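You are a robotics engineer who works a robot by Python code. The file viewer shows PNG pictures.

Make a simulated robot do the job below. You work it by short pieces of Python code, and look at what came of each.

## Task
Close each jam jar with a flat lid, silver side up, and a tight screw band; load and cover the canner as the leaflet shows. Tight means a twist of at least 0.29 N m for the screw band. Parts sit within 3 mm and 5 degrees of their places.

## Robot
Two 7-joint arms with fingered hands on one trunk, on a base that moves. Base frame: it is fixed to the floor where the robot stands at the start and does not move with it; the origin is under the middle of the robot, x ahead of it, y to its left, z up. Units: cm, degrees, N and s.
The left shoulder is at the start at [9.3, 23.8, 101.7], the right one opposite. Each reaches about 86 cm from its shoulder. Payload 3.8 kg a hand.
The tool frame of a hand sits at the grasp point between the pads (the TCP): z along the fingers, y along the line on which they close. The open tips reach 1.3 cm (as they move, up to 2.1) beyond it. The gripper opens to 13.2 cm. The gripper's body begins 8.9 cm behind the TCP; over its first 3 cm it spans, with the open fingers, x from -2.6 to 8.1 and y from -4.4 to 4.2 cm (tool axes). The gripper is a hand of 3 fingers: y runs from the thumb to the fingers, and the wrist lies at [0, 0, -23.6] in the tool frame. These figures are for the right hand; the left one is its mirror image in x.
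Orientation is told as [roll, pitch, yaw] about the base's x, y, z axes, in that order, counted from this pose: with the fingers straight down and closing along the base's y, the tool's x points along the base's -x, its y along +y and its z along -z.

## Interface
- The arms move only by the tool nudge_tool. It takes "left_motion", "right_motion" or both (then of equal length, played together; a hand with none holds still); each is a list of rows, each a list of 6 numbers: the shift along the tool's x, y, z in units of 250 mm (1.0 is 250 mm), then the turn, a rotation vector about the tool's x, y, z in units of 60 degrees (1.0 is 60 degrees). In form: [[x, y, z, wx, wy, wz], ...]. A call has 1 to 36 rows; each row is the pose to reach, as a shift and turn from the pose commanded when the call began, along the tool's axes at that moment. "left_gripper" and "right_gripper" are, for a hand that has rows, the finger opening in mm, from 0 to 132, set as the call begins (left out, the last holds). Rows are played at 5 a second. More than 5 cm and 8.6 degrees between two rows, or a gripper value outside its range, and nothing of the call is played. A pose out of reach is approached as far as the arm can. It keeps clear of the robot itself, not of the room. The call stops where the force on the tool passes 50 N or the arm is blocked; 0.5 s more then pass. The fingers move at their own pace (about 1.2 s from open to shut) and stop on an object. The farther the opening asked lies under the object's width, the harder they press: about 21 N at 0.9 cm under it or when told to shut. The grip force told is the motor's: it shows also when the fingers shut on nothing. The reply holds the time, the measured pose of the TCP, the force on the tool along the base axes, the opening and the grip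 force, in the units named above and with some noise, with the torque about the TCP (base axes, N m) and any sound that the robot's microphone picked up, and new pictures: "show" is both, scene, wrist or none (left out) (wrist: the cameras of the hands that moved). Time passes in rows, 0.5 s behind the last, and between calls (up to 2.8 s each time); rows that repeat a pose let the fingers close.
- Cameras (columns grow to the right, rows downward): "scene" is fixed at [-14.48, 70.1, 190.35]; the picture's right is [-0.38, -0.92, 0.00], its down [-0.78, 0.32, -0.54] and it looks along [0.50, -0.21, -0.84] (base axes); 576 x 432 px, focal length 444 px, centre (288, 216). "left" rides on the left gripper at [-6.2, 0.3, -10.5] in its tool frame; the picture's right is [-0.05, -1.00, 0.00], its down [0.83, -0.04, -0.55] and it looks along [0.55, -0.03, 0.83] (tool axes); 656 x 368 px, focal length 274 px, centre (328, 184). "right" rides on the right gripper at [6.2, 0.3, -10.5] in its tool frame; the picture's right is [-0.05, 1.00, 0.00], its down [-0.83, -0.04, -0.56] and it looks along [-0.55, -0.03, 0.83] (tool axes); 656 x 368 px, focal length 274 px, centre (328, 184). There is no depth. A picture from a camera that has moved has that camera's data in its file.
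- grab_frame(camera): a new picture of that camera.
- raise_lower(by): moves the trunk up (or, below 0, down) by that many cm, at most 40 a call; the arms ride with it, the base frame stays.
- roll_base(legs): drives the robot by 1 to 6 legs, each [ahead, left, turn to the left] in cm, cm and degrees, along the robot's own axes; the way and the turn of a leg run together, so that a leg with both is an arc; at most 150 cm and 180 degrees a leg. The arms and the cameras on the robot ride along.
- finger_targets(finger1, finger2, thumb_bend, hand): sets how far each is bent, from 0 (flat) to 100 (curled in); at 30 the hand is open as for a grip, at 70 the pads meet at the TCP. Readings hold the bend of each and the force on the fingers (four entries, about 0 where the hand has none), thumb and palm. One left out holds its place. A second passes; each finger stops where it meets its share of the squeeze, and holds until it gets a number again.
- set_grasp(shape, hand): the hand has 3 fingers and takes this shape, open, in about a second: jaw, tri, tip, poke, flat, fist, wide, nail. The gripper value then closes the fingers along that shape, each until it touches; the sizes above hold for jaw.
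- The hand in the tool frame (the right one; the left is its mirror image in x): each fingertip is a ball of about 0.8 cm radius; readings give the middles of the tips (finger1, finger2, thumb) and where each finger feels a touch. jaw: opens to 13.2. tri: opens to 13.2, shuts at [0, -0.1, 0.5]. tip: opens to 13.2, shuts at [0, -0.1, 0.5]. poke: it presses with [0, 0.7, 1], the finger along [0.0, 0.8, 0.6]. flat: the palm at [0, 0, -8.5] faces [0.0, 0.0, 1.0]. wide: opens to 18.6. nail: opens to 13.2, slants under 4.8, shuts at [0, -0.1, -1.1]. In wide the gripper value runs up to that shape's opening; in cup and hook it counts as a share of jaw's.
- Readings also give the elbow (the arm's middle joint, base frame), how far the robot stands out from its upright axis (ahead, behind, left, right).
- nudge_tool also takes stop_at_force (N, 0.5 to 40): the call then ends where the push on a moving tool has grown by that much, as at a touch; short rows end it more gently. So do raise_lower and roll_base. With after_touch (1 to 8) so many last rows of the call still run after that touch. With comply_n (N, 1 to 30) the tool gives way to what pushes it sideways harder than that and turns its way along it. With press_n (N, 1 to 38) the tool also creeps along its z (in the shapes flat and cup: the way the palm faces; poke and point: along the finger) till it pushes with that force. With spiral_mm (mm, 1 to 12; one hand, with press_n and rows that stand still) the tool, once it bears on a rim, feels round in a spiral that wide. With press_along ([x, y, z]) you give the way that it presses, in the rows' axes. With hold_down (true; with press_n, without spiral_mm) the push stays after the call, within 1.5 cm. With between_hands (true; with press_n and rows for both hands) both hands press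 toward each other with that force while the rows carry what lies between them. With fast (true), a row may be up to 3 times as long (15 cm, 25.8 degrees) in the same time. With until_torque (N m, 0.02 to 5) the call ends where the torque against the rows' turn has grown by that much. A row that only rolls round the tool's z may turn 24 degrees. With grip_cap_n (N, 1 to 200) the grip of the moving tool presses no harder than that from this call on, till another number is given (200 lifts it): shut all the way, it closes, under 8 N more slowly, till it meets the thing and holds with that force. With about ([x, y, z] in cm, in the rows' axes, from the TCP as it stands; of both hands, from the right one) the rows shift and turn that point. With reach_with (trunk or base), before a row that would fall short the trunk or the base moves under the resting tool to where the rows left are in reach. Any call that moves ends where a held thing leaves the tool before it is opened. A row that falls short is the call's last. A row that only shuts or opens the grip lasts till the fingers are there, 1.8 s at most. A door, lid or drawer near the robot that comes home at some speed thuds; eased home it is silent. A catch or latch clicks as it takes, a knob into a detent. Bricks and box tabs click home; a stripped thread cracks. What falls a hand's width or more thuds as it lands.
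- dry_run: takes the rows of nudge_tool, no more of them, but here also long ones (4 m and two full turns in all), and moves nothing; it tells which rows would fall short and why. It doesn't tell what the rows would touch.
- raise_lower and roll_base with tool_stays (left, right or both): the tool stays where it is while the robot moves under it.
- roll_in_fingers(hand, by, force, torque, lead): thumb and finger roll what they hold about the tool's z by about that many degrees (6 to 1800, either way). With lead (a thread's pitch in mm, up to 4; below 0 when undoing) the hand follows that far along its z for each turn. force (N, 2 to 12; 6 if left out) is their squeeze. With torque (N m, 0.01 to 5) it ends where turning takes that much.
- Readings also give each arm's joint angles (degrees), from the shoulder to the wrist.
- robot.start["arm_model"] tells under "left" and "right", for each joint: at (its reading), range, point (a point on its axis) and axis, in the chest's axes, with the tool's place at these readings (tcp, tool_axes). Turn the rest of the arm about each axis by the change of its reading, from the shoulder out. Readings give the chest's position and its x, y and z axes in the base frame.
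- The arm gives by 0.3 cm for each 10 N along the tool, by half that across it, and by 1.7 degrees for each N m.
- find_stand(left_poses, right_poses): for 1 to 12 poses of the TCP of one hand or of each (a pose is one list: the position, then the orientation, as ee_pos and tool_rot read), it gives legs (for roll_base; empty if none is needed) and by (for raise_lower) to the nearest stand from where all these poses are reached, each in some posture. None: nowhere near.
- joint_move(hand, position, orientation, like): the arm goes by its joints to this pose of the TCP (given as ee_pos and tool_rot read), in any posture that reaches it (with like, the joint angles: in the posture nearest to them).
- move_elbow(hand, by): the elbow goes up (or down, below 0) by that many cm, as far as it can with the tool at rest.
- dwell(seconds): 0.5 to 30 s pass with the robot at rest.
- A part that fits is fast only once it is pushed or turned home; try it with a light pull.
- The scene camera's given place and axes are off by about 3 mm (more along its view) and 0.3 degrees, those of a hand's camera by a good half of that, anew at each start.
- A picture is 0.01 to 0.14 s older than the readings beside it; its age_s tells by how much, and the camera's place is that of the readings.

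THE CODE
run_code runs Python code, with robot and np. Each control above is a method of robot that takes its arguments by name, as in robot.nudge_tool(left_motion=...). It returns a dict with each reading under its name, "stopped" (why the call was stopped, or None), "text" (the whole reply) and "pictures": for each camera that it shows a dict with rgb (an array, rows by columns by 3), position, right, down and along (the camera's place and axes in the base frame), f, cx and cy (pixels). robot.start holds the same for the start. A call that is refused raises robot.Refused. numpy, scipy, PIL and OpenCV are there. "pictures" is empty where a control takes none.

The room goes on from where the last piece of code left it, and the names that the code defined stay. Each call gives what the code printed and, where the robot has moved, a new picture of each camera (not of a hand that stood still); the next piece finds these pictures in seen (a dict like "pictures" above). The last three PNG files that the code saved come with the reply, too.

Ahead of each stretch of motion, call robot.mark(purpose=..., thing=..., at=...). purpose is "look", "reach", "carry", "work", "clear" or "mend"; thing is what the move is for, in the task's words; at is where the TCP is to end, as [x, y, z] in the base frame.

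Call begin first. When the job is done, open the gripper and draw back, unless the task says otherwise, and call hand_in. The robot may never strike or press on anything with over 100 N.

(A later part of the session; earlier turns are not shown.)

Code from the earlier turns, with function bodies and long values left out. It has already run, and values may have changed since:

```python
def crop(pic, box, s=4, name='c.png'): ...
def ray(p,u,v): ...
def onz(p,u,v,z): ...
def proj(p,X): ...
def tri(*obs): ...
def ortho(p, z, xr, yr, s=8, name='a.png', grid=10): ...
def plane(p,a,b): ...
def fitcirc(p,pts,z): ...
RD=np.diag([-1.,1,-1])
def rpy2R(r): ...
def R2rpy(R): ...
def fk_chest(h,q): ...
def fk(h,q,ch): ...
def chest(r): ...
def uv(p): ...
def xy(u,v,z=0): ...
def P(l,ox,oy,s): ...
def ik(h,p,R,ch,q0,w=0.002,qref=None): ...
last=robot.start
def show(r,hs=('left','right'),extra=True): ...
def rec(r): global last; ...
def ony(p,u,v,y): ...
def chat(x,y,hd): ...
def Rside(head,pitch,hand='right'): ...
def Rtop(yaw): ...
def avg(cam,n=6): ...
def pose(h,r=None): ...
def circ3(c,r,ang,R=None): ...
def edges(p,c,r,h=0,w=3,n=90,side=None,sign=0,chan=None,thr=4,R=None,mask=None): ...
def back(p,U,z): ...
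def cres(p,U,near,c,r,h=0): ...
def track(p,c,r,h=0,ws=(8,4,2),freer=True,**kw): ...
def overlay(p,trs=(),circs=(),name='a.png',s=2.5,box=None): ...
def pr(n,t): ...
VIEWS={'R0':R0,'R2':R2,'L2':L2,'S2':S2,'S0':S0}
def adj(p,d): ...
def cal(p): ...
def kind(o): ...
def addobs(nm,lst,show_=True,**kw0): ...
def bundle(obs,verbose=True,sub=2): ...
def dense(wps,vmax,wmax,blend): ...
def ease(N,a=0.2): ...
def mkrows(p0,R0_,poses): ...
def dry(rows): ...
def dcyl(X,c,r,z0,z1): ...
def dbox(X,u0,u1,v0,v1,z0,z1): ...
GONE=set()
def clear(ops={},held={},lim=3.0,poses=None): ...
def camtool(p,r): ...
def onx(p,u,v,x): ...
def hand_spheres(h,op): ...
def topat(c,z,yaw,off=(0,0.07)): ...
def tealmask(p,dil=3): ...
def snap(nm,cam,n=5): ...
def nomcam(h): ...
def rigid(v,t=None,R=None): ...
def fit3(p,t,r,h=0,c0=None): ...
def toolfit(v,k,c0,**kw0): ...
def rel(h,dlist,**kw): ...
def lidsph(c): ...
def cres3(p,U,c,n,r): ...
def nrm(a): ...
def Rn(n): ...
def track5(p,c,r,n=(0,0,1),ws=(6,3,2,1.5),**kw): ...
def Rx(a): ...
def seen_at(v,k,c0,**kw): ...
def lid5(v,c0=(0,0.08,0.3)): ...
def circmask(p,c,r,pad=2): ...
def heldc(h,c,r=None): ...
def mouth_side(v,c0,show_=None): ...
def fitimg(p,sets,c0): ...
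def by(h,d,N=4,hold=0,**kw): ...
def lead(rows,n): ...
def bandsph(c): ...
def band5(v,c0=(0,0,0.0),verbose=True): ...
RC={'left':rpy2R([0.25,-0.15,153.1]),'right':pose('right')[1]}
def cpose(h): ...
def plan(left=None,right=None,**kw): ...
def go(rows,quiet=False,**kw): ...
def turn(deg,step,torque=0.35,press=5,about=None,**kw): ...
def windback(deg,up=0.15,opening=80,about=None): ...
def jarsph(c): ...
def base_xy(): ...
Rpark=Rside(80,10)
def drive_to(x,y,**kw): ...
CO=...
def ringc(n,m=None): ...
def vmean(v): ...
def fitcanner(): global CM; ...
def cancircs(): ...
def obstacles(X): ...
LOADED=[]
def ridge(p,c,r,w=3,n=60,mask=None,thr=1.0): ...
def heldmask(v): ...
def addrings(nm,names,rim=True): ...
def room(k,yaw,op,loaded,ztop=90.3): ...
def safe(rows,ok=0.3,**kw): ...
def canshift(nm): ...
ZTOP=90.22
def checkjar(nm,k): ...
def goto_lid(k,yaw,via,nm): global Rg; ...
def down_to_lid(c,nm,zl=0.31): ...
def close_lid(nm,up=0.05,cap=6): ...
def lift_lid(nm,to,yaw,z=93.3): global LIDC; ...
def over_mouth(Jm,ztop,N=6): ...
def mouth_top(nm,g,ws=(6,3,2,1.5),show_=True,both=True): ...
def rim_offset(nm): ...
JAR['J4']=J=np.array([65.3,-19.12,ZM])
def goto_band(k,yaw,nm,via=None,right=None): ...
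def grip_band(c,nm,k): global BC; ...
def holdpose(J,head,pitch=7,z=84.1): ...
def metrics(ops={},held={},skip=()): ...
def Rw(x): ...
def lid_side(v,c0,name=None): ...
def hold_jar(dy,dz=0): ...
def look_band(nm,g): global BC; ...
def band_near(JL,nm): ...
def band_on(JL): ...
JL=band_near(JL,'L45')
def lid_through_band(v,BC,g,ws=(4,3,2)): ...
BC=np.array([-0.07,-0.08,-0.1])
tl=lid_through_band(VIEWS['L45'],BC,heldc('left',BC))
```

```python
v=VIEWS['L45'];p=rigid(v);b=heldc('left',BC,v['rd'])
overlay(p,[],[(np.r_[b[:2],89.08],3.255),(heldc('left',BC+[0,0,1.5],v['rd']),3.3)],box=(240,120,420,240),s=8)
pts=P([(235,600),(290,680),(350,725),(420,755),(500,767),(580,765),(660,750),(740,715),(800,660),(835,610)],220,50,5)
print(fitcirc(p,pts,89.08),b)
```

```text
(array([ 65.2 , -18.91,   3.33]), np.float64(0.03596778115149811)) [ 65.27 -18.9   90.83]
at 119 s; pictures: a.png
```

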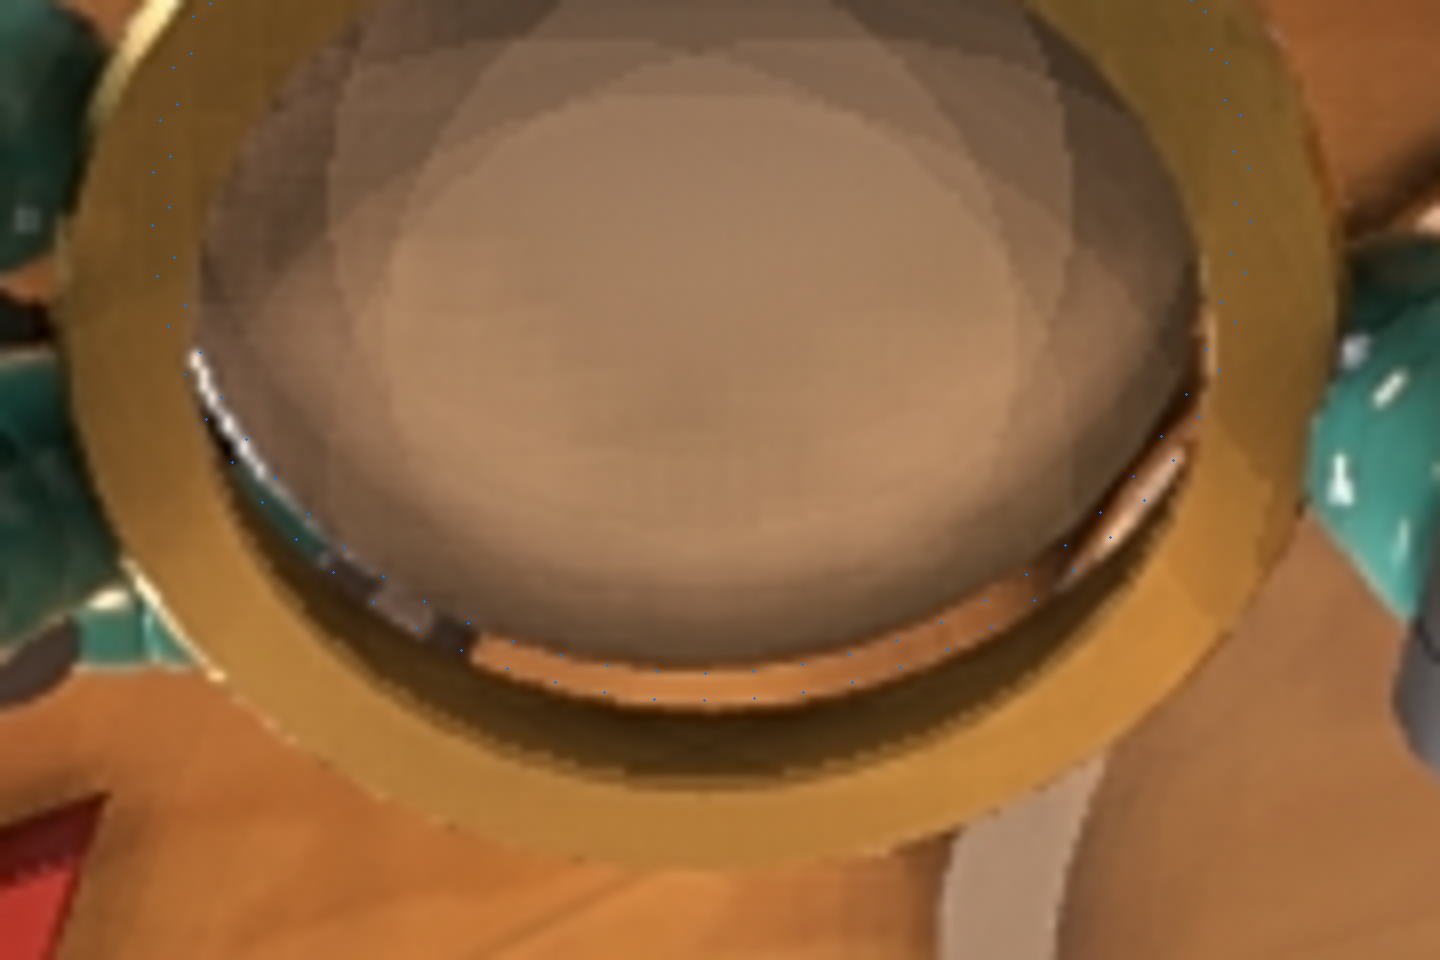

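```python
def lid_through_band(v,BC,g,ws=(3,2,1.5)):
    p=rigid(v);m=~(circmask(p,heldc('left',BC,v['rd']),2.62,0)&circmask(p,heldc('left',BC+[0,0,1.5],v['rd']),3.28,0))
    b=heldc('left',BC,v['rd'])
    tl=track(p,np.r_[g[:2],89.08],3.255,h=0.0,ws=ws,freer=False,mask=m,side='far',n=150);pr(' lid on jar',tl)
    if tl is not None: print(' lid-band',tl['c']-b)
    return tl
tl=lid_through_band(VIEWS['L45'],BC,b)
r=band_on(b+[-0.04,0,0]);snap('R46','right');crop(VIEWS['R46'],(150,0,510,130),4.5,'b.png');snap('L46','left');c3,n,t=band5(VIEWS['L46'],BC)
```

```text
lid on jar (array([ 65.23, -18.99,  89.08]), 3.255, 51, 0.23)
 lid-band [-0.04 -0.09 -1.75]
t=121.5 stopped=stopped in row 8 (left hand): the force on the tool changed by as much as was asked; the commanded pose now lies on the row's line, as far along as the tool got
 left: p=[65.35, -19.13, 89.96] rot=[0.2, 0.1, 158.9] F=[0.0, 0.5, 0.7] T=[-0.03, 0.04, -0.04] open=6.27 grip=21.3
   q=[105.3, 45.3, -76.0, 119.3, -88.8, 85.9, 165.8] elbow=[66.06, 10.55, 115.72]
  extra {'left_touch': [[-1.11, 3.41, 0.57], [0.97, 3.37, 0.55], [-0.05, -3.57, 0.43]], "left joints allow a turn about the tool's z of": [330.0, 0.0], 'stopped in row 8 (left hand)': "the force on the tool changed by as much as was asked; the commanded pose now lies on the row's line, as far along as the tool got"}
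band top [ 65.31 -19.03  90.06]
 band in tool [-0.03 -0.08 -0.05] tilt deg [-0.68  0.11] 80 0.22 | level fit [-0.05 -0.09 -0.09] 0.28
at 121 s; pictures: scene, left, b.png
```

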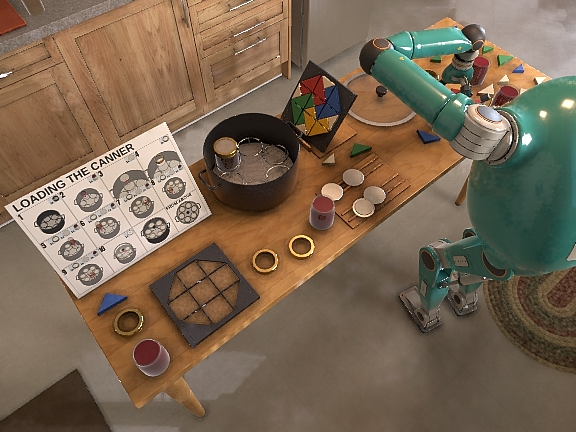

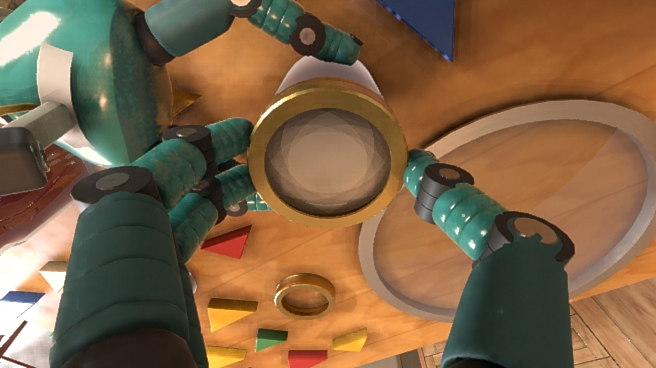

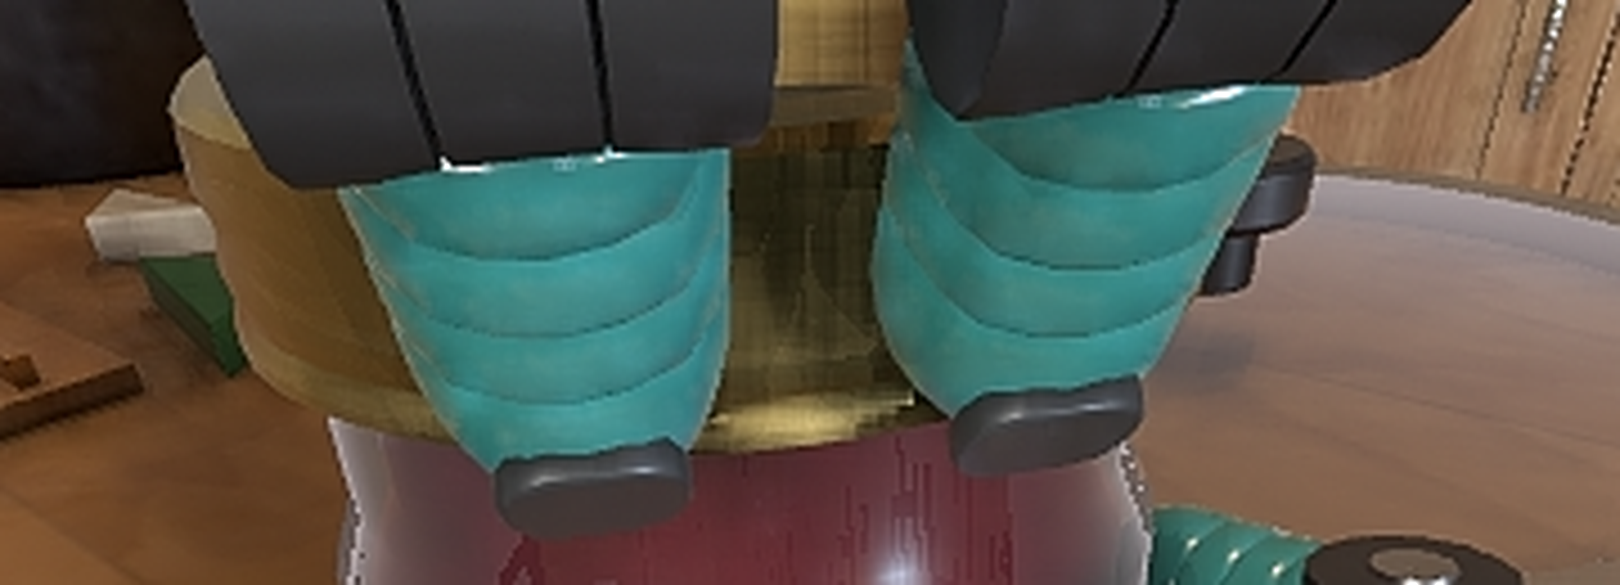

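```python
robot.mark(purpose='work',thing='screw band',at=[65.3,-19.1,89.1])
BC=np.array([-0.07,-0.09,-0.1])
def stroke1(nm):
    deg=last['left_joint angles'][6]+163
    r=turn(deg,16,torque=0.35,press=4);snap(nm,'left');c3,n,t=band5(VIEWS[nm],BC);print('band top',heldc('left',c3));return r,deg
r,d1=stroke1('L47')
```

```text
t=126.1 stopped=None
 left: p=[65.27, -19.06, 89.31] rot=[0.2, -0.1, -169.6] F=[0.4, -0.4, 1.4] T=[-0.04, -0.06, 0.02] open=6.27 grip=20.9
   q=[101.4, 44.2, -72.7, 119.2, -91.1, 88.9, -162.9] elbow=[65.79, 11.14, 113.5]
  extra {'left_touch': [[-1.06, 3.43, 0.48], [1.05, 3.32, 0.49], [-0.05, -3.58, 0.31]], "left joints allow a turn about the tool's z of": [0.0, -330.0]}
t=126.1 stopped=None
 right: p=[65.45, -19.75, 84.27] rot=[0.6, 83.1, -120.2] F=[-0.5, 1.5, -0.5] T=[-0.04, -0.02, -0.05] open=6.29 grip=18.4
   q=[41.0, 53.6, -67.1, 127.7, 130.8, 20.8, -1.0] elbow=[46.67, -68.52, 92.43]
 turned 328.7 sank 0.65 [11.0, 10.1, 0.1, 0.0, 20.2, 0.0] [8.7, 9.3, 0.1, 0.0, 18.5, 0.0]
 band in tool [-0.09 -0.13 -0.16] tilt deg [0.01 0.3 ] 90 0.2 | level fit [-0.09 -0.13 -0.16] 0.21
band top [ 65.16 -18.95  89.47]
at 126 s; pictures: scene, left
```

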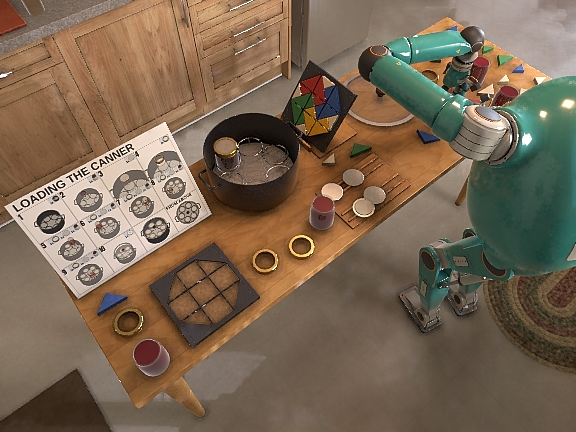

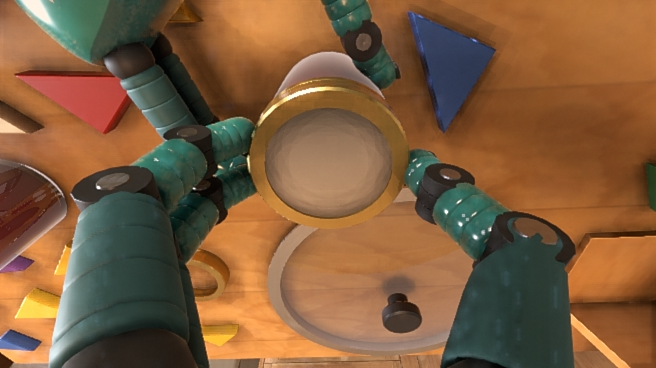

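```python
def stroke2(nm,done,torque=0.42):
    global BC
    BC=np.array([-0.09,-0.12,-0.15])
    r=windback(162-last['left_joint angles'][6],up=0.1)
    if r['stopped']: return r
    snap(nm,'left');c3,n,t=band5(VIEWS[nm],BC)
    d=c3-np.array([-0.09,-0.11,-0.12]);d=np.clip(d,-.4,.4);print(' regrip shift',d)
    r=rel('left',[list(d)]*2,left_gripper=50,quiet=True);print(r['left_wrist_force'],r['left_finger forces'])
    rem=455-done;a=[];x=0
    while len(a)<36:
        left_=rem-x
        x+=15 if left_>42 else 8 if left_>24 else 4 if left_>12 else 2
        a.append(x)
    rows=[[0,0,0,0,0,float(v/60)] for v in a];q0=last['left_joint angles'][6]
    r=go({'left_motion':rows},until_torque=torque,press_n=3,about=[-0.09,-0.11,-0.12]);show(r,['right'],False)
    print(' turned',q0-r['left_joint angles'][6],'total',done+q0-r['left_joint angles'][6]);return r
r=stroke2('L48',d1)
snap('R49','right');crop(VIEWS['R49'],(150,0,510,200),4.5,'a.png');snap('L49','left');c3,n,t=band5(VIEWS['L49'],BC);print('band top',heldc('left',RD@t['c']))
```

```text
t=130.6 stopped=None
 left: p=[65.11, -19.06, 89.24] rot=[0.1, 0.3, 155.5] F=[-0.6, 0.5, 0.5] T=[0.03, 0.01, -0.01] open=7.83 grip=0.0
   q=[98.1, 43.1, -69.3, 119.4, -93.0, 92.3, 162.5] elbow=[65.82, 10.69, 111.75]
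  extra {"left joints allow a turn about the tool's z of": [330.0, -10.0]}
 band in tool [-0.01 -0.11 -0.19] tilt deg [0.44 0.18] 88 0.15 | level fit [ 0.   -0.11 -0.17] 0.18
 regrip shift [ 0.09  0.   -0.05]
[-0.3, 1.1, -0.2] [3.8, 4.2, 0.0, 0.1, 9.5, 0.1]
t=136.1 stopped=stopped in row 20 (left hand): the torque grew by the amount asked; the commanded pose is now the measured one
 left: p=[65.07, -19.07, 89.12] rot=[0.1, 0.5, 22.7] F=[0.4, -1.0, 0.9] T=[0.08, 0.0, 0.21] open=6.34 grip=21.2
   q=[98.5, 43.3, -70.2, 118.9, -92.3, 91.4, 29.3] elbow=[65.74, 10.65, 112.09]
  extra {'left_touch': [[-1.07, 3.48, 0.51], [1.16, 3.53, 0.56], [0.08, -3.49, 0.39]], "left joints allow a turn about the tool's z of": [200.0, -140.0], 'stopped in row 20 (left hand)': 'the torque grew by the amount asked; the commanded pose is now the measured one'}
t=136.1 stopped=stopped in row 20 (left hand): the torque grew by the amount asked; the commanded pose is now the measured one
 right: p=[65.4, -19.76, 84.27] rot=[0.2, 83.1, -121.4] F=[-1.1, 1.0, 0.5] T=[-0.02, -0.01, -0.22] open=6.32 grip=19.6
   q=[40.6, 53.2, -67.4, 127.9, 130.7, 22.0, -1.4] elbow=[46.6, -68.39, 92.47]
 turned 132.7 total 461.5
 band in tool [-0.07 -0.04 -0.08] tilt deg [-0.28  0.61] 84 0.33 | level fit [-0.08 -0.04 -0.11] 0.38
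band top [ 65.16 -19.08  89.2 ]
at 136 s; pictures: scene, left, a.png
```

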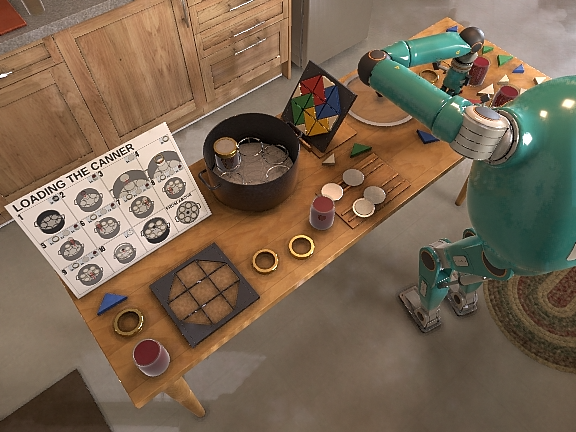

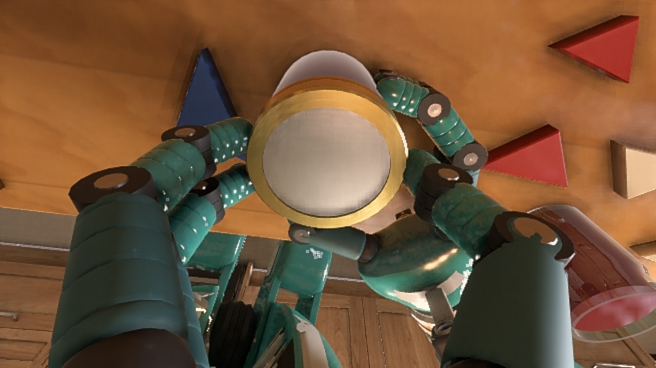

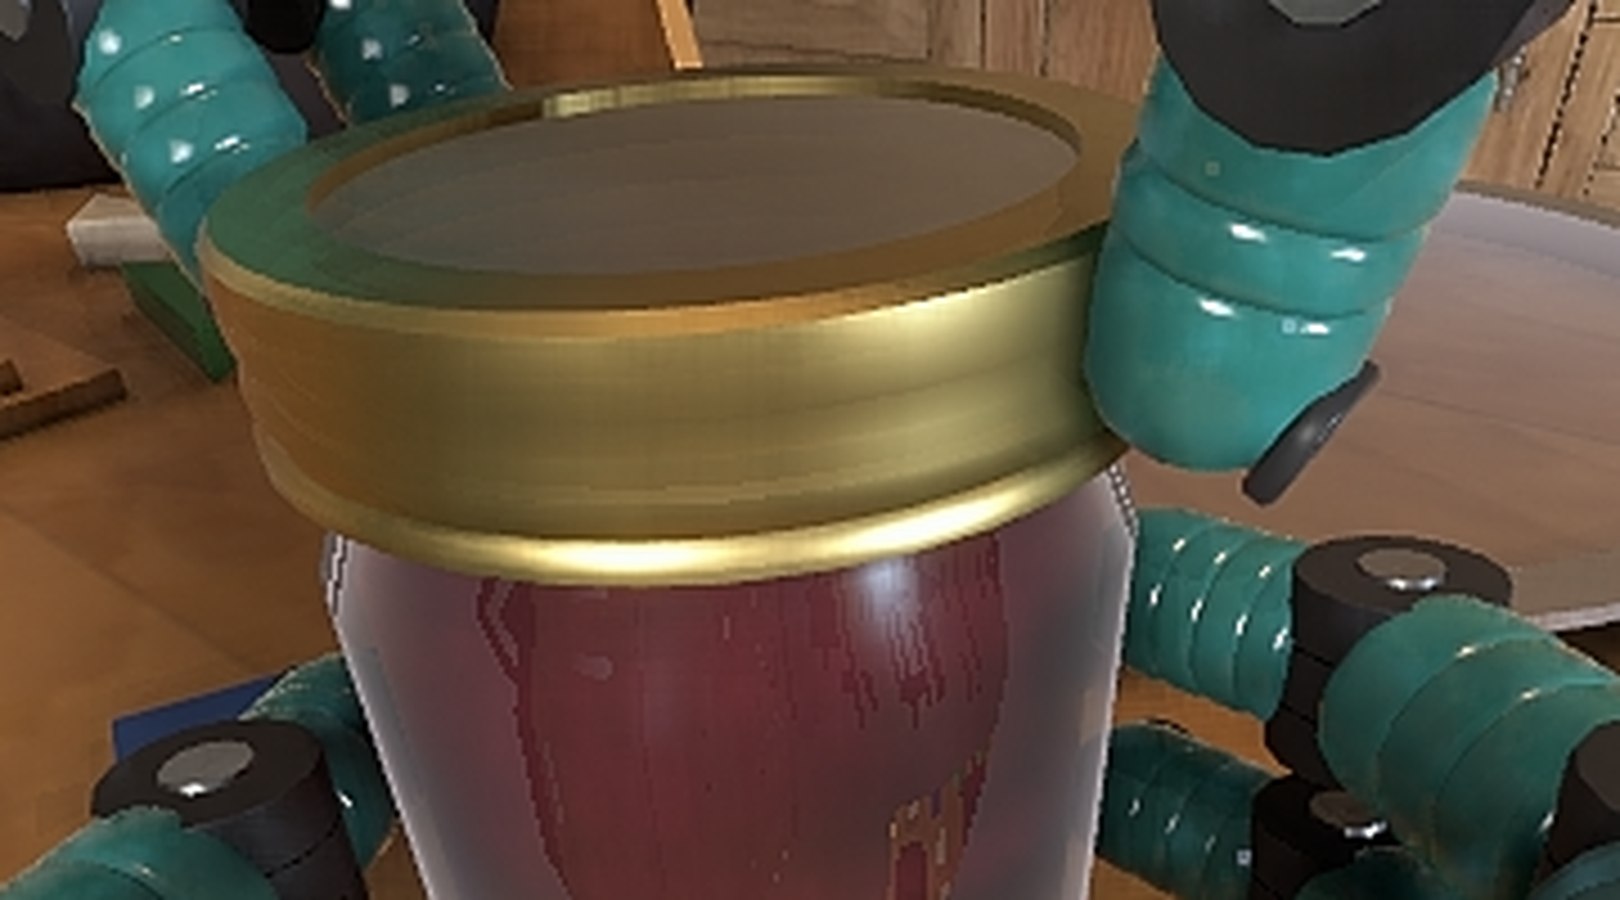

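```python
def level(h='left'):
    RC[h]=rpy2R(np.array(last[h+'_tool_rot'])*[.5,.5,1])
BC=np.array([-0.08,-0.05,-0.06]);GONE.add('J4');level();RC['right']=pose('right')[1]
def jar_vs_right():
    S=hand_spheres('right',10);print(' jar to right hand',min(round(float((dcyl(S[:,:3]@R.T+p,a,3.6,a[2]-9.1,a[2]+.1)-S[:,3]).min()),1) for (p,R),(a,_) in zip(plan.poses['right'],plan.poses['left'])))
pl,Rl=cpose('left');prr,Rr=cpose('right');park=np.r_[base_xy()+[31,-17],94.8]
robot.mark(purpose='carry',thing='jam jar',at=[float(x) for x in ringc('BR')[:2]]+[90.2])
rows=plan(left=[(pl+[0,0,5],Rtop(27)),(np.r_[base_xy()+[38,8],100.5],Rtop(60)),(np.r_[base_xy()+[39,17.5],104.8],Rtop(95))],
          right=[(prr-5*Rr[:,2]+[0,0,1.2],Rr),(np.array([60.5,-27.5,93.5]),Rside(68,3)),(park,Rpark)],vmax=2.3,blend=1.0)
ok=safe(rows,ops={'right':10},held={'left':jarsph(BC)});jar_vs_right();print(ok,len(rows['left_motion']))
```

```text
clear left {'table': (0.8, 1)}
 clear right {'table': (2.5, 1), 'J5': (1.7, 6)}
 hands apart 1.0 1
 jar to right hand 0.8
True 14
at 136 s; pictures: scene
```

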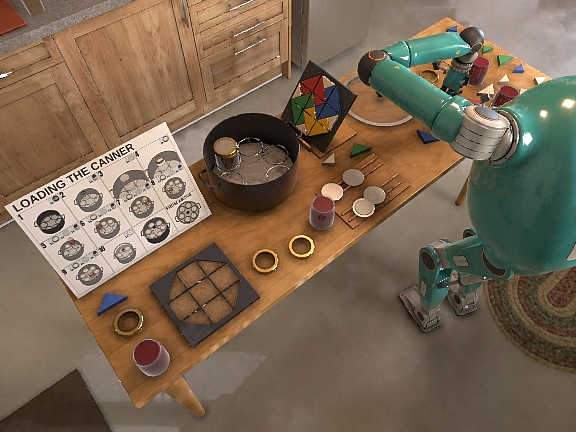

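```python
r=go(lead(rows,2),right_gripper=102);print(r['left_finger forces'])
if r['stopped'] is None and r['left_wrist_force'][2]<-2.5:
    r=drive_to(19,9.5)
    snap('L50','left');c3,n,t=band5(VIEWS['L50'],BC)
```

```text
t=141.0 stopped=None
 left: p=[67.08, -4.7, 104.76] rot=[-0.1, 0.1, 94.6] F=[-0.7, -0.7, -4.6] T=[0.02, 0.01, 0.0] open=6.3 grip=21.5
   q=[107.9, 72.6, -58.3, 121.0, -69.1, 100.6, 81.1] elbow=[57.67, 22.98, 122.1]
 right: p=[59.03, -39.19, 94.64] rot=[0.1, 80.2, -99.5] F=[-0.4, -0.2, 0.0] T=[-0.03, -0.01, 0.01] open=10.14 grip=0.1
   q=[-5.1, 69.5, 5.1, 130.8, 142.1, -46.0, 5.5] elbow=[29.31, -76.96, 101.85]
  extra {'left_touch': [[-0.88, 3.45, 0.58], [0.95, 3.5, 0.43], [0.08, -3.55, 0.36]], "left joints allow a turn about the tool's z of": [250.0, -90.0], "right joints allow a turn about the tool's z of": [180.0, -210.0]}
[10.3, 10.6, 0.1, 0.0, 20.4, 0.0]
t=144.5 stopped=None
 left: p=[58.2, 27.02, 104.65] rot=[0.2, 0.3, 94.6] F=[0.3, 0.1, -4.2] T=[0.0, -0.01, 0.02] open=6.31 grip=20.6
   q=[107.6, 72.7, -58.2, 120.9, -69.0, 100.4, 80.7] elbow=[48.4, 54.62, 121.81]
 right: p=[50.22, -7.62, 94.6] rot=[-0.1, 80.1, -99.5] F=[-0.3, -0.5, -0.1] T=[0.03, -0.02, -0.03] open=10.14 grip=0.0
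   q=[-5.0, 69.5, 5.0, 130.8, 142.1, -46.0, 5.5] elbow=[20.24, -45.34, 101.55]
 base=[18.91, 9.18, 0.2] chest=[21.3, 9.27, 113.09] pitch=19.5
 band in tool [-0.07 -0.02  0.03] tilt deg [1.23 0.3 ] 90 0.22 | level fit [-0.05 -0.02  0.09] 0.37
at 145 s; pictures: scene, right, left
```

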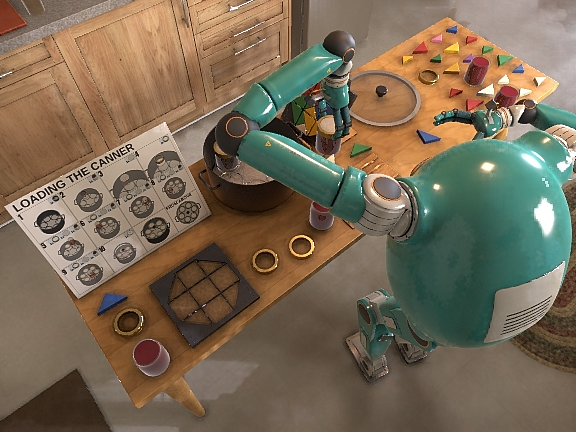

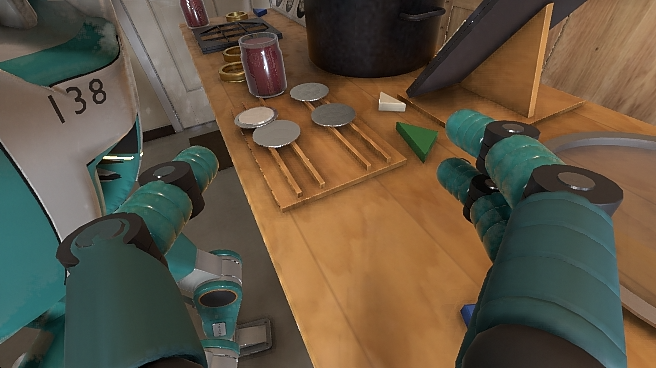

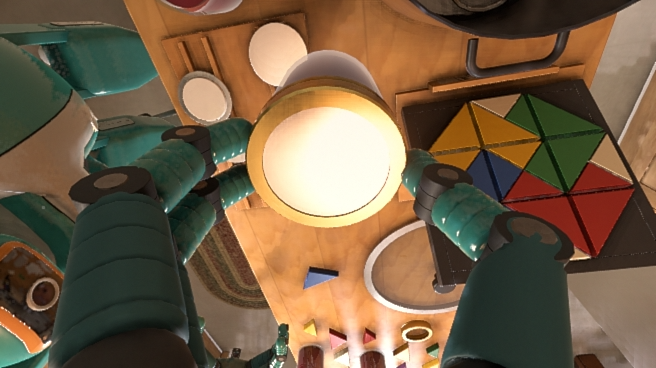

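```python
def hover_slot(K,yaw,via,nm,z=96.3):
    c=ringc(K)
    rows=plan(left=via+[topat(c,101.5,yaw,BC[:2]),topat(c,z,yaw,BC[:2])],vmax=2.6,blend=1.0)
    if not safe(rows,held={'left':jarsph(BC)}): return
    m=metrics(held={'left':jarsph(BC)})
    if min(v for k,v in m.items() if k[1]!='wrist')<0.9: print('too close');return
    r=go(rows);snap(nm,'left',8);band5(VIEWS[nm],BC)
    overlay(rigid(VIEWS[nm]),[],cancircs()+[(np.r_[ringc(k)[:2],ZTOP],2.785) for k in LOADED],s=2.5)
    print('jar at ring level',heldc('left',BC+[0,0,7]),ringc(K));return r
BC=np.array([-0.07,-0.02,0.02]);K='BR'
r=hover_slot(K,156,[(np.array([71,39.5,104.8]),Rtop(142))],'L51')
```

```text
clear left {'canner': (1.6, 15), 'in_BL': (1.4, 14)}
 hands apart 31.4 1
t=148.2 stopped=None
 left: p=[77.16, 43.84, 96.34] rot=[0.4, -0.1, 155.0] F=[0.2, 0.7, -4.1] T=[0.01, -0.02, 0.02] open=6.31 grip=21.3
   q=[97.9, 70.0, -66.9, 74.1, -85.2, 95.0, 91.7] elbow=[49.42, 54.79, 117.44]
  extra {'left_touch': [[-0.97, 3.4, 0.53], [0.99, 3.54, 0.58], [0.1, -3.53, 0.38]], "left joints allow a turn about the tool's z of": [260.0, -80.0]}
 band in tool [-0.05 -0.02  0.03] tilt deg [0.92 0.27] 90 0.19 | level fit [-0.04 -0.03  0.08] 0.31
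jar at ring level [77.07 43.85 89.32] [76.94 44.31 83.92]
at 148 s; pictures: scene, left, a.png
```

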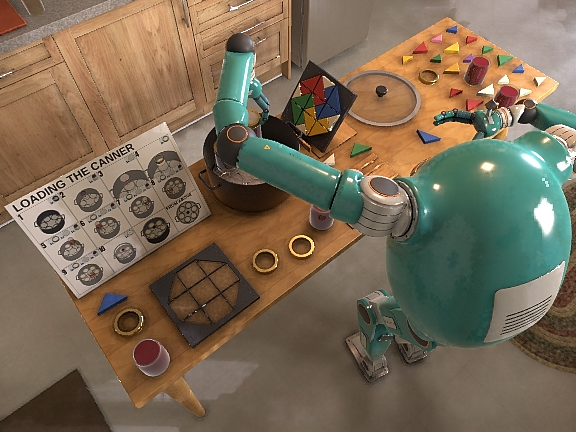

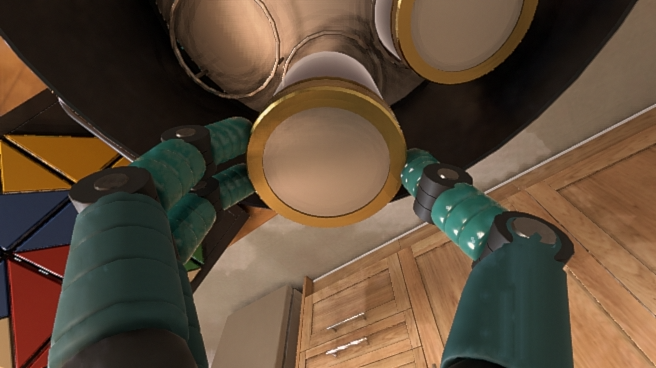

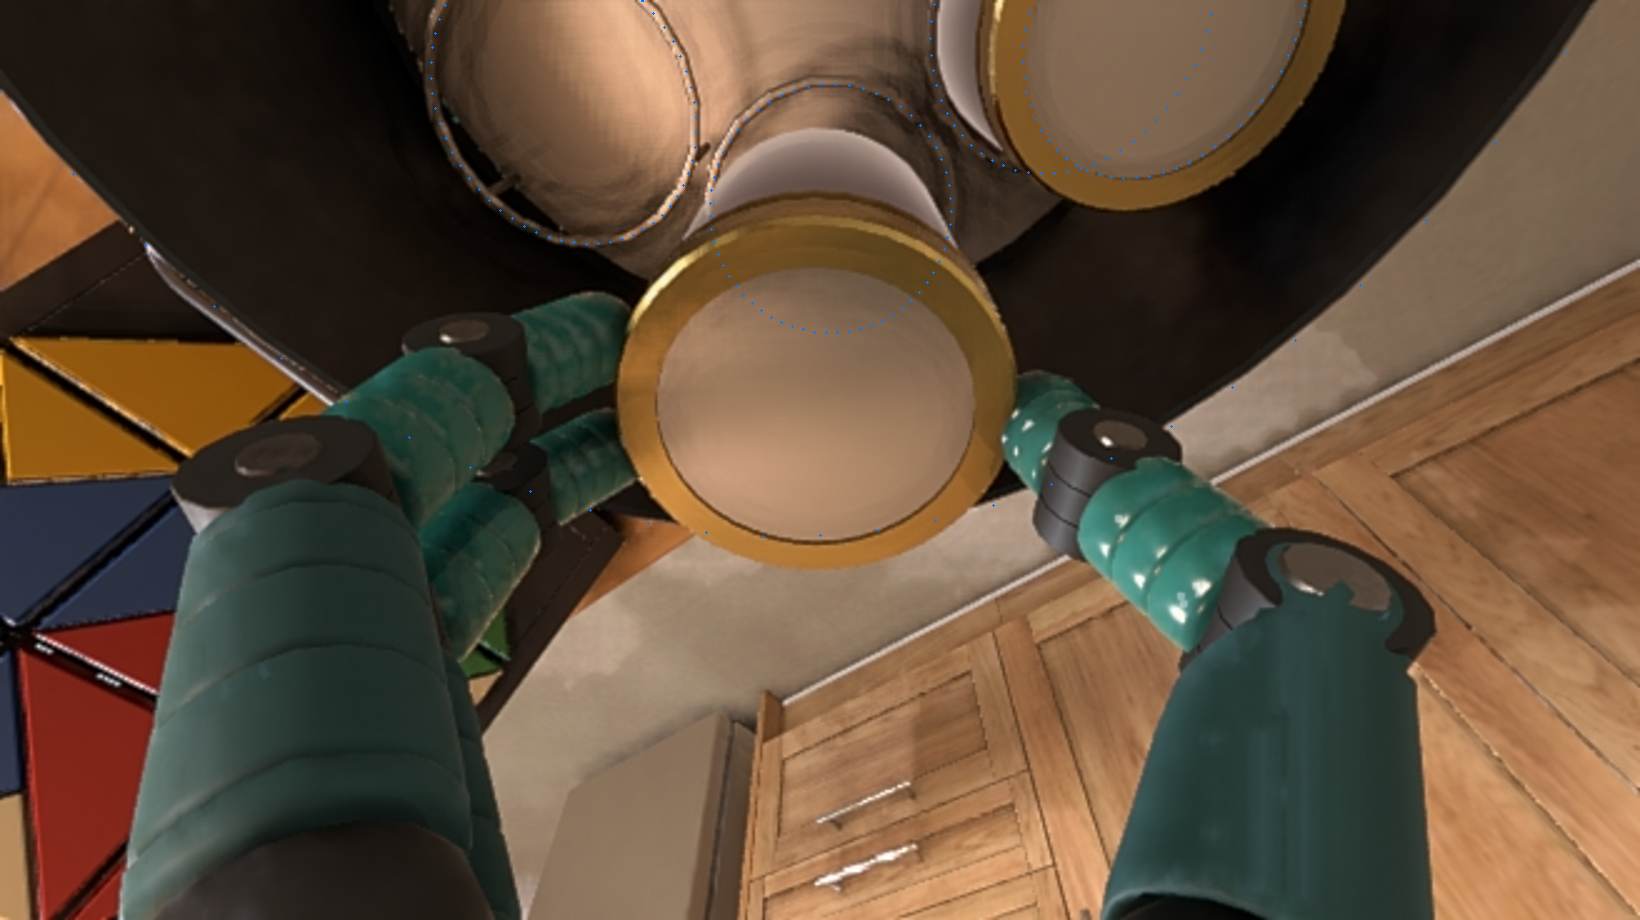

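```python
import inspect
print([c[:2] for c in CO if c[0]=='L51'])
if not any(c[0]=='L51' for c in CO):
    trs=addrings('L51',['BR','R','FR','L'],rim=False)
print([(c[1],len(c[2])) for c in CO if c[0]=='L51'])
s=canshift('L51')
print(pose('left'),RC['left'],BC)
print(heldc('left',BC+[0,0,7]),ringc('BR'))
import types
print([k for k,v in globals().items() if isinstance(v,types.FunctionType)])
overlay(rigid(VIEWS['L51']),[dict(U=c[2]) for c in CO if c[0]=='L51'],cancircs(),s=2.5)
```

```text
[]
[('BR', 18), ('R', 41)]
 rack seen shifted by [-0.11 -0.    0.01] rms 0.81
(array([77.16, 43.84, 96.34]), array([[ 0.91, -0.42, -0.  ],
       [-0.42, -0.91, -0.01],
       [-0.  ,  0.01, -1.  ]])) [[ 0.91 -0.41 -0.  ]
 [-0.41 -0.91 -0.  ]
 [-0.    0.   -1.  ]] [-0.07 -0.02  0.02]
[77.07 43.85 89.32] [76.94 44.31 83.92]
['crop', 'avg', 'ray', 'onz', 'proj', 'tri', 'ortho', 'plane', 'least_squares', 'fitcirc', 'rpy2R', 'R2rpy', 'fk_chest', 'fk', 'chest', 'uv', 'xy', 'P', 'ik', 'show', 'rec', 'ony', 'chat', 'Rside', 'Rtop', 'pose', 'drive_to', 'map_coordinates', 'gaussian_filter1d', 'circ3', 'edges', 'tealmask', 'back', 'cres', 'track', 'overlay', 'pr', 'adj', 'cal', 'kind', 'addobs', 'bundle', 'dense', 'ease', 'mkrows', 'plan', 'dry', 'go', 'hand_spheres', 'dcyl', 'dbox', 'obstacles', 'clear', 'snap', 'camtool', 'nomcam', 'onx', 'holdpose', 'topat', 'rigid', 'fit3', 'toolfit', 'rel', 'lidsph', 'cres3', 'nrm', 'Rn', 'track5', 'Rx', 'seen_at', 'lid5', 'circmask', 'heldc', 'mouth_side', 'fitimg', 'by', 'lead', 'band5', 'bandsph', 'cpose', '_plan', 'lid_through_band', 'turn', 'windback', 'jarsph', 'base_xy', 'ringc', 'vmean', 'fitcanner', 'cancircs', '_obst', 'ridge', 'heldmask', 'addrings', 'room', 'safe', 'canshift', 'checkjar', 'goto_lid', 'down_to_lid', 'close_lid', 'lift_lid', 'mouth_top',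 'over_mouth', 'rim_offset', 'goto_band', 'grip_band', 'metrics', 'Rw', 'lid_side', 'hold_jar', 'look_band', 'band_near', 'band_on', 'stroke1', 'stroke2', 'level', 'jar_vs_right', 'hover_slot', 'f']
at 148 s; pictures: a.png
```

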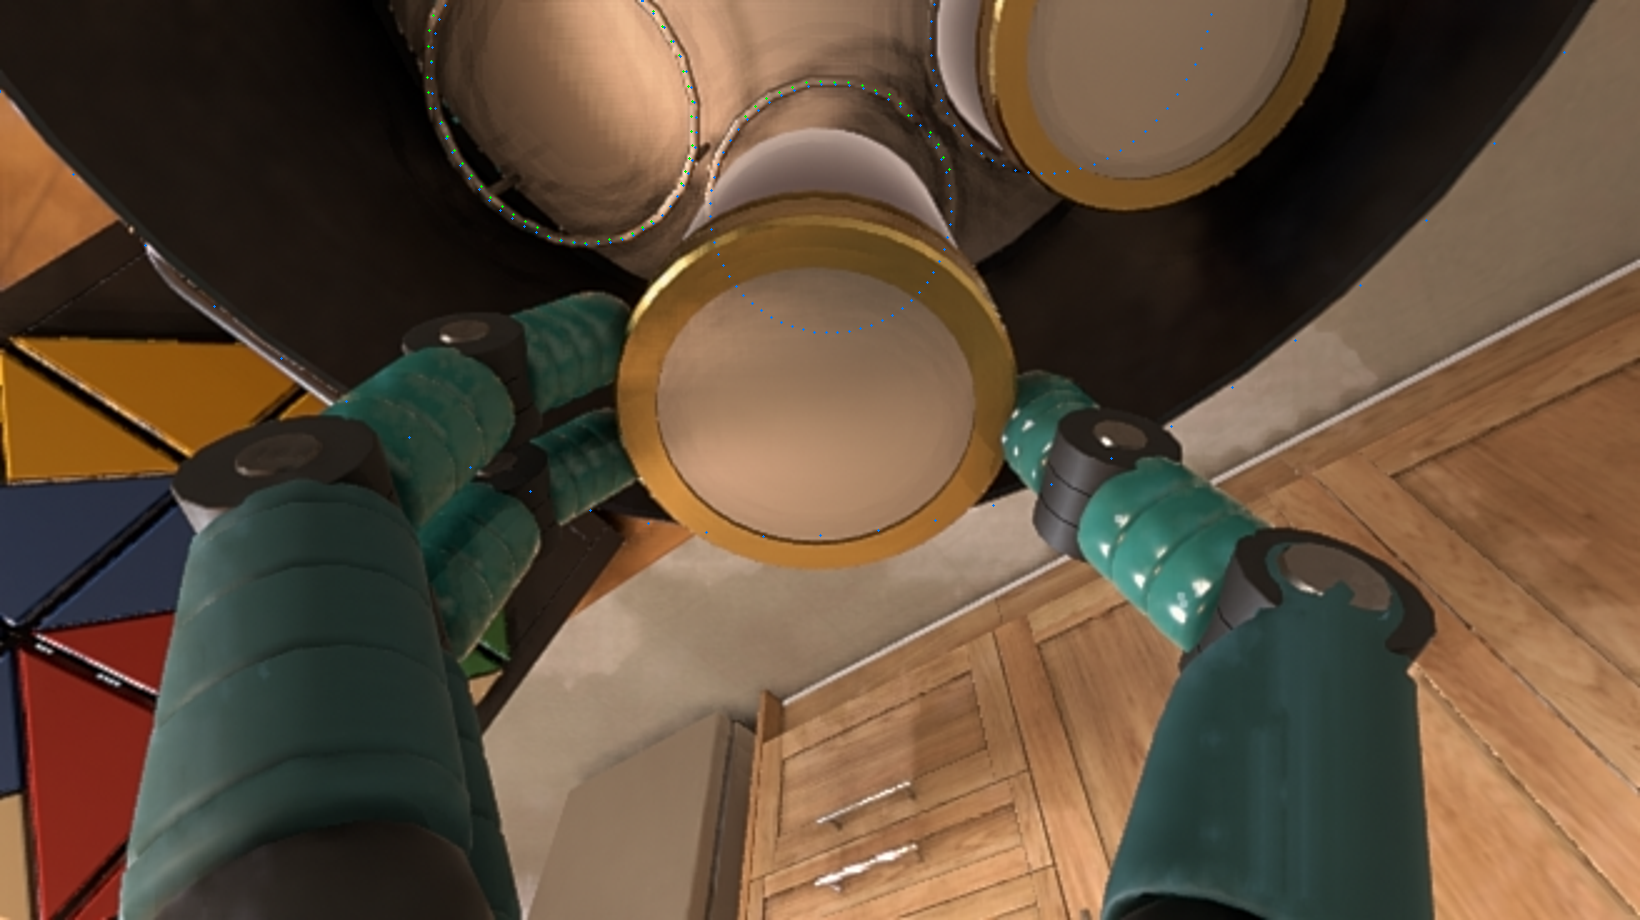

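```python
robot.mark(purpose='carry',thing='closed jam jar',at=[77.0,44.3,90.2])
p0,Rc=cpose('left');d=np.array([-0.14,0.38,0])
ps=[(p0+d*min(1,(i+1)/2)+[0,0,-z],Rc) for i,z in enumerate([0.5,1.3,2.1,2.7])]
r=go({'left_motion':mkrows(p0,Rc,ps)})
snap('L52','left',8);band5(VIEWS['L52'],BC)
addrings('L52',['BR','R'],rim=False);s=canshift('L52')
print(heldc('left',BC+[0,0,9]),ringc('BR'))
overlay(rigid(VIEWS['L52']),[],cancircs()+[(heldc('left',BC+[0,0,8.6]),3.55)],s=2.5)
```

```text
t=149.4 stopped=None
 left: p=[77.07, 44.2, 93.68] rot=[0.4, -0.1, 155.0] F=[0.5, -0.1, -4.3] T=[0.01, 0.01, 0.02] open=6.31 grip=21.0
   q=[95.7, 70.2, -68.8, 75.1, -85.3, 91.2, 91.7] elbow=[49.13, 55.08, 116.57]
  extra {'left_touch': [[-1.0, 3.42, 0.58], [1.02, 3.49, 0.47], [0.13, -3.54, 0.47]], "left joints allow a turn about the tool's z of": [260.0, -80.0]}
 band in tool [-0.05 -0.02  0.04] tilt deg [0.91 0.31] 90 0.19 | level fit [-0.03 -0.03  0.09] 0.31
 rack seen shifted by [-0.02 -0.03  0.03] rms 0.98
[76.97 44.2  84.66] [76.94 44.31 83.92]
at 149 s; pictures: scene, left, a.png
```

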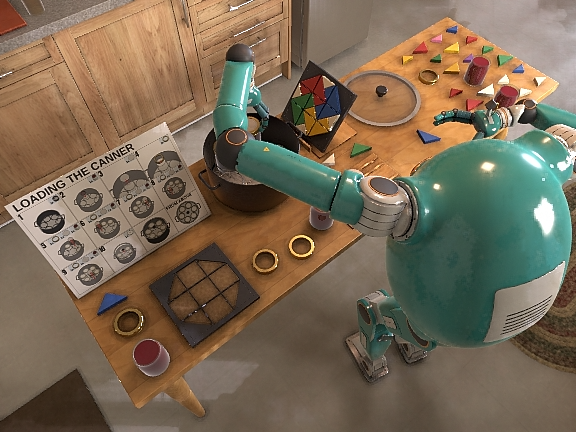

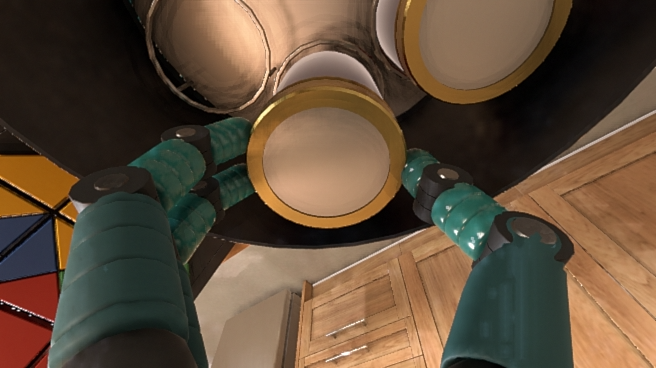

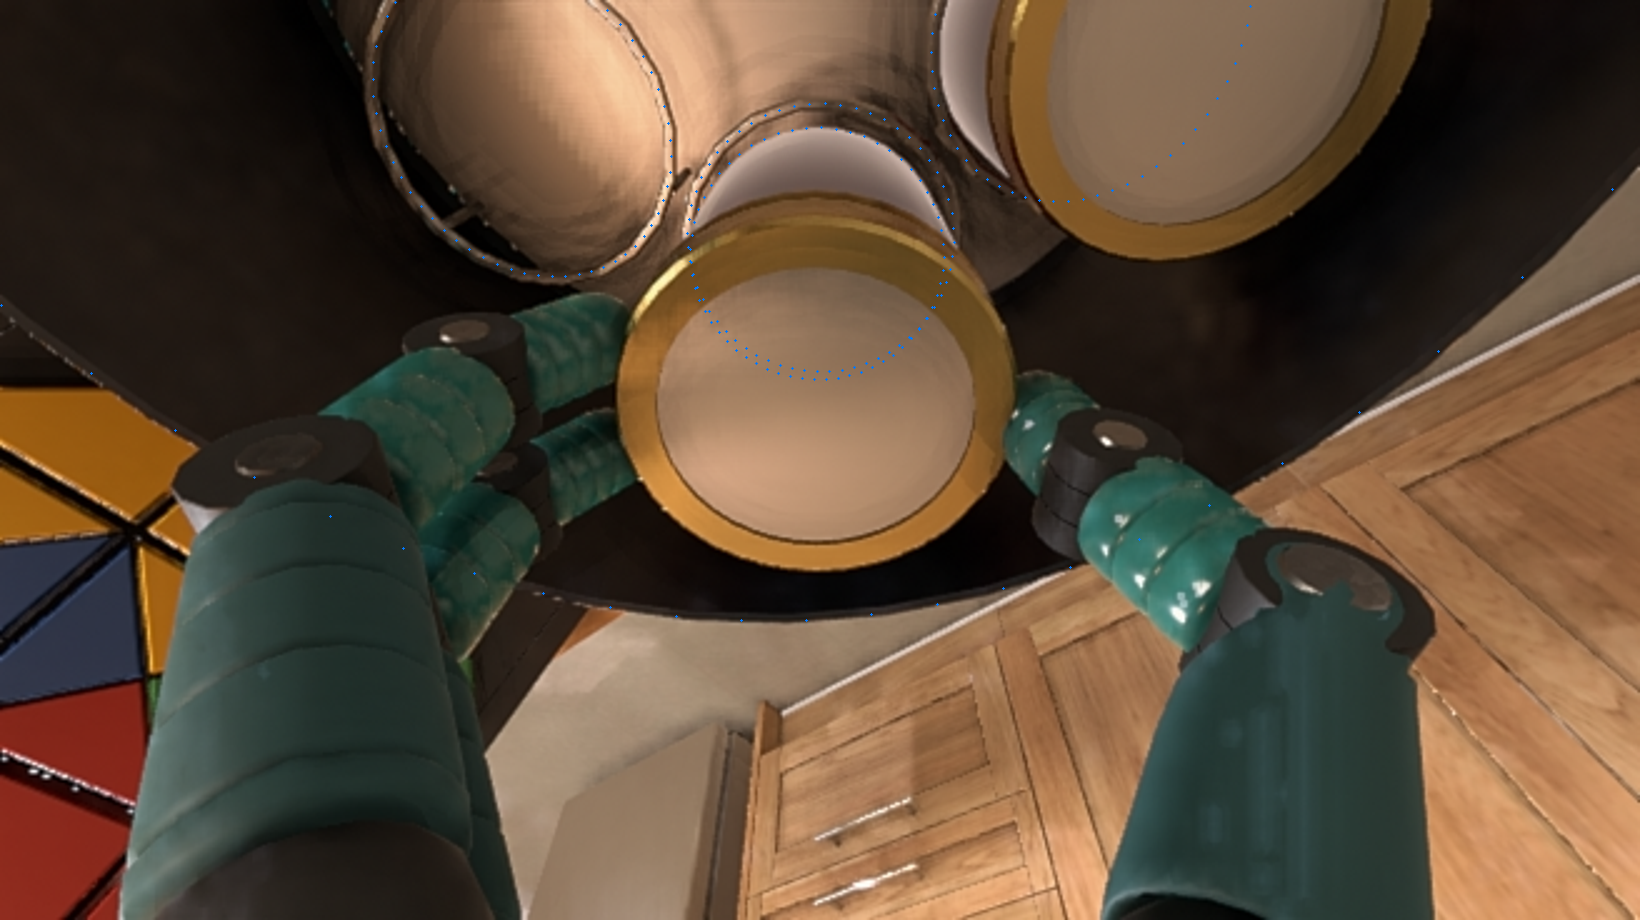

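```python
def sink_jar(K,d,frac=0.7):
    p0,Rc=cpose('left');d=np.r_[d[:2],0]*frac;dz=p0[2]-(ZTOP-0.45)
    zs=list(np.arange(0.5,dz-1.0,0.5));zs+=list(np.arange(zs[-1]+0.25,dz+.01,0.2))
    ps=[(p0+d+[0,0,-z],Rc) for z in zs]
    r=go({'left_motion':mkrows(p0,Rc,ps)},stop_at_force=3.5);print('jar',heldc('left',BC),heldc('left',BC+[0,0,9]),ringc(K));return r
r=sink_jar('BR',ringc('BR')-heldc('left',BC+[0,0,7]))
```

```text
t=152.2 stopped=stopped in row 11 (left hand): the force on the tool changed by as much as was asked; the commanded pose now lies on the row's line, as far along as the tool got
 left: p=[76.99, 44.37, 90.23] rot=[0.4, 0.0, 155.0] F=[-0.6, -0.4, -1.6] T=[0.05, 0.0, 0.02] open=6.31 grip=21.5
   q=[92.4, 69.5, -69.4, 75.5, -86.6, 87.6, 91.8] elbow=[49.17, 55.25, 115.16]
  extra {'left_touch': [[-1.01, 3.37, 0.54], [0.95, 3.47, 0.52], [0.03, -3.48, 0.33]], "left joints allow a turn about the tool's z of": [260.0, -80.0], 'stopped in row 11 (left hand)': "the force on the tool changed by as much as was asked; the commanded pose now lies on the row's line, as far along as the tool got"}
jar [76.93 44.42 90.21] [76.91 44.36 81.21] [76.94 44.31 83.92]
at 152 s; pictures: scene, left
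```

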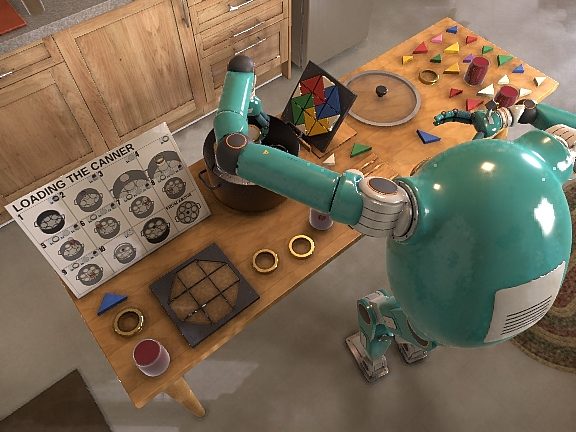

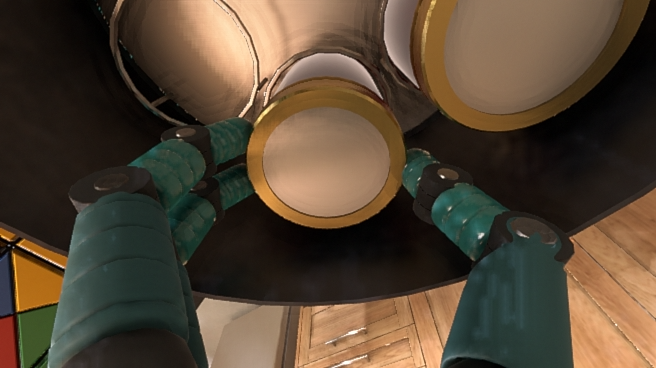

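```python
def release_jar(K,nm,op=78,up=8):
    LOADED.append(K);p0,Rc=cpose('left')
    robot.mark(purpose='clear',thing='closed jam jar',at=[float(p0[0]),float(p0[1]),float(p0[2]+up)])
    rows=plan(left=[(p0+[0,0,up],Rc)],vmax=2.4)
    rows['left_motion']=[[0,0,0.1/25,0,0,0]]*3+rows['left_motion']
    r=go(rows,left_gripper=op);snap(nm,'left',8);t=checkjar(nm,K)
    overlay(rigid(VIEWS[nm]),[t],cancircs(),s=2.5);return r
r=release_jar('BR','L53')
```

```text
t=153.9 stopped=None
 left: p=[76.76, 44.51, 98.3] rot=[0.4, 0.0, 155.0] F=[-0.6, -0.5, 1.1] T=[0.0, 0.0, 0.04] open=7.74 grip=0.0
   q=[99.6, 70.9, -67.0, 73.8, -84.3, 96.7, 91.2] elbow=[49.07, 55.04, 118.18]
  extra {"left joints allow a turn about the tool's z of": [260.0, -80.0]}
 jar BR [76.78 44.53 90.22] 90 0.17 | 5dof [76.81 44.52 90.14] [-0.3  -0.28] ring [76.94 44.31 83.92]
at 154 s; pictures: scene, left, a.png
```

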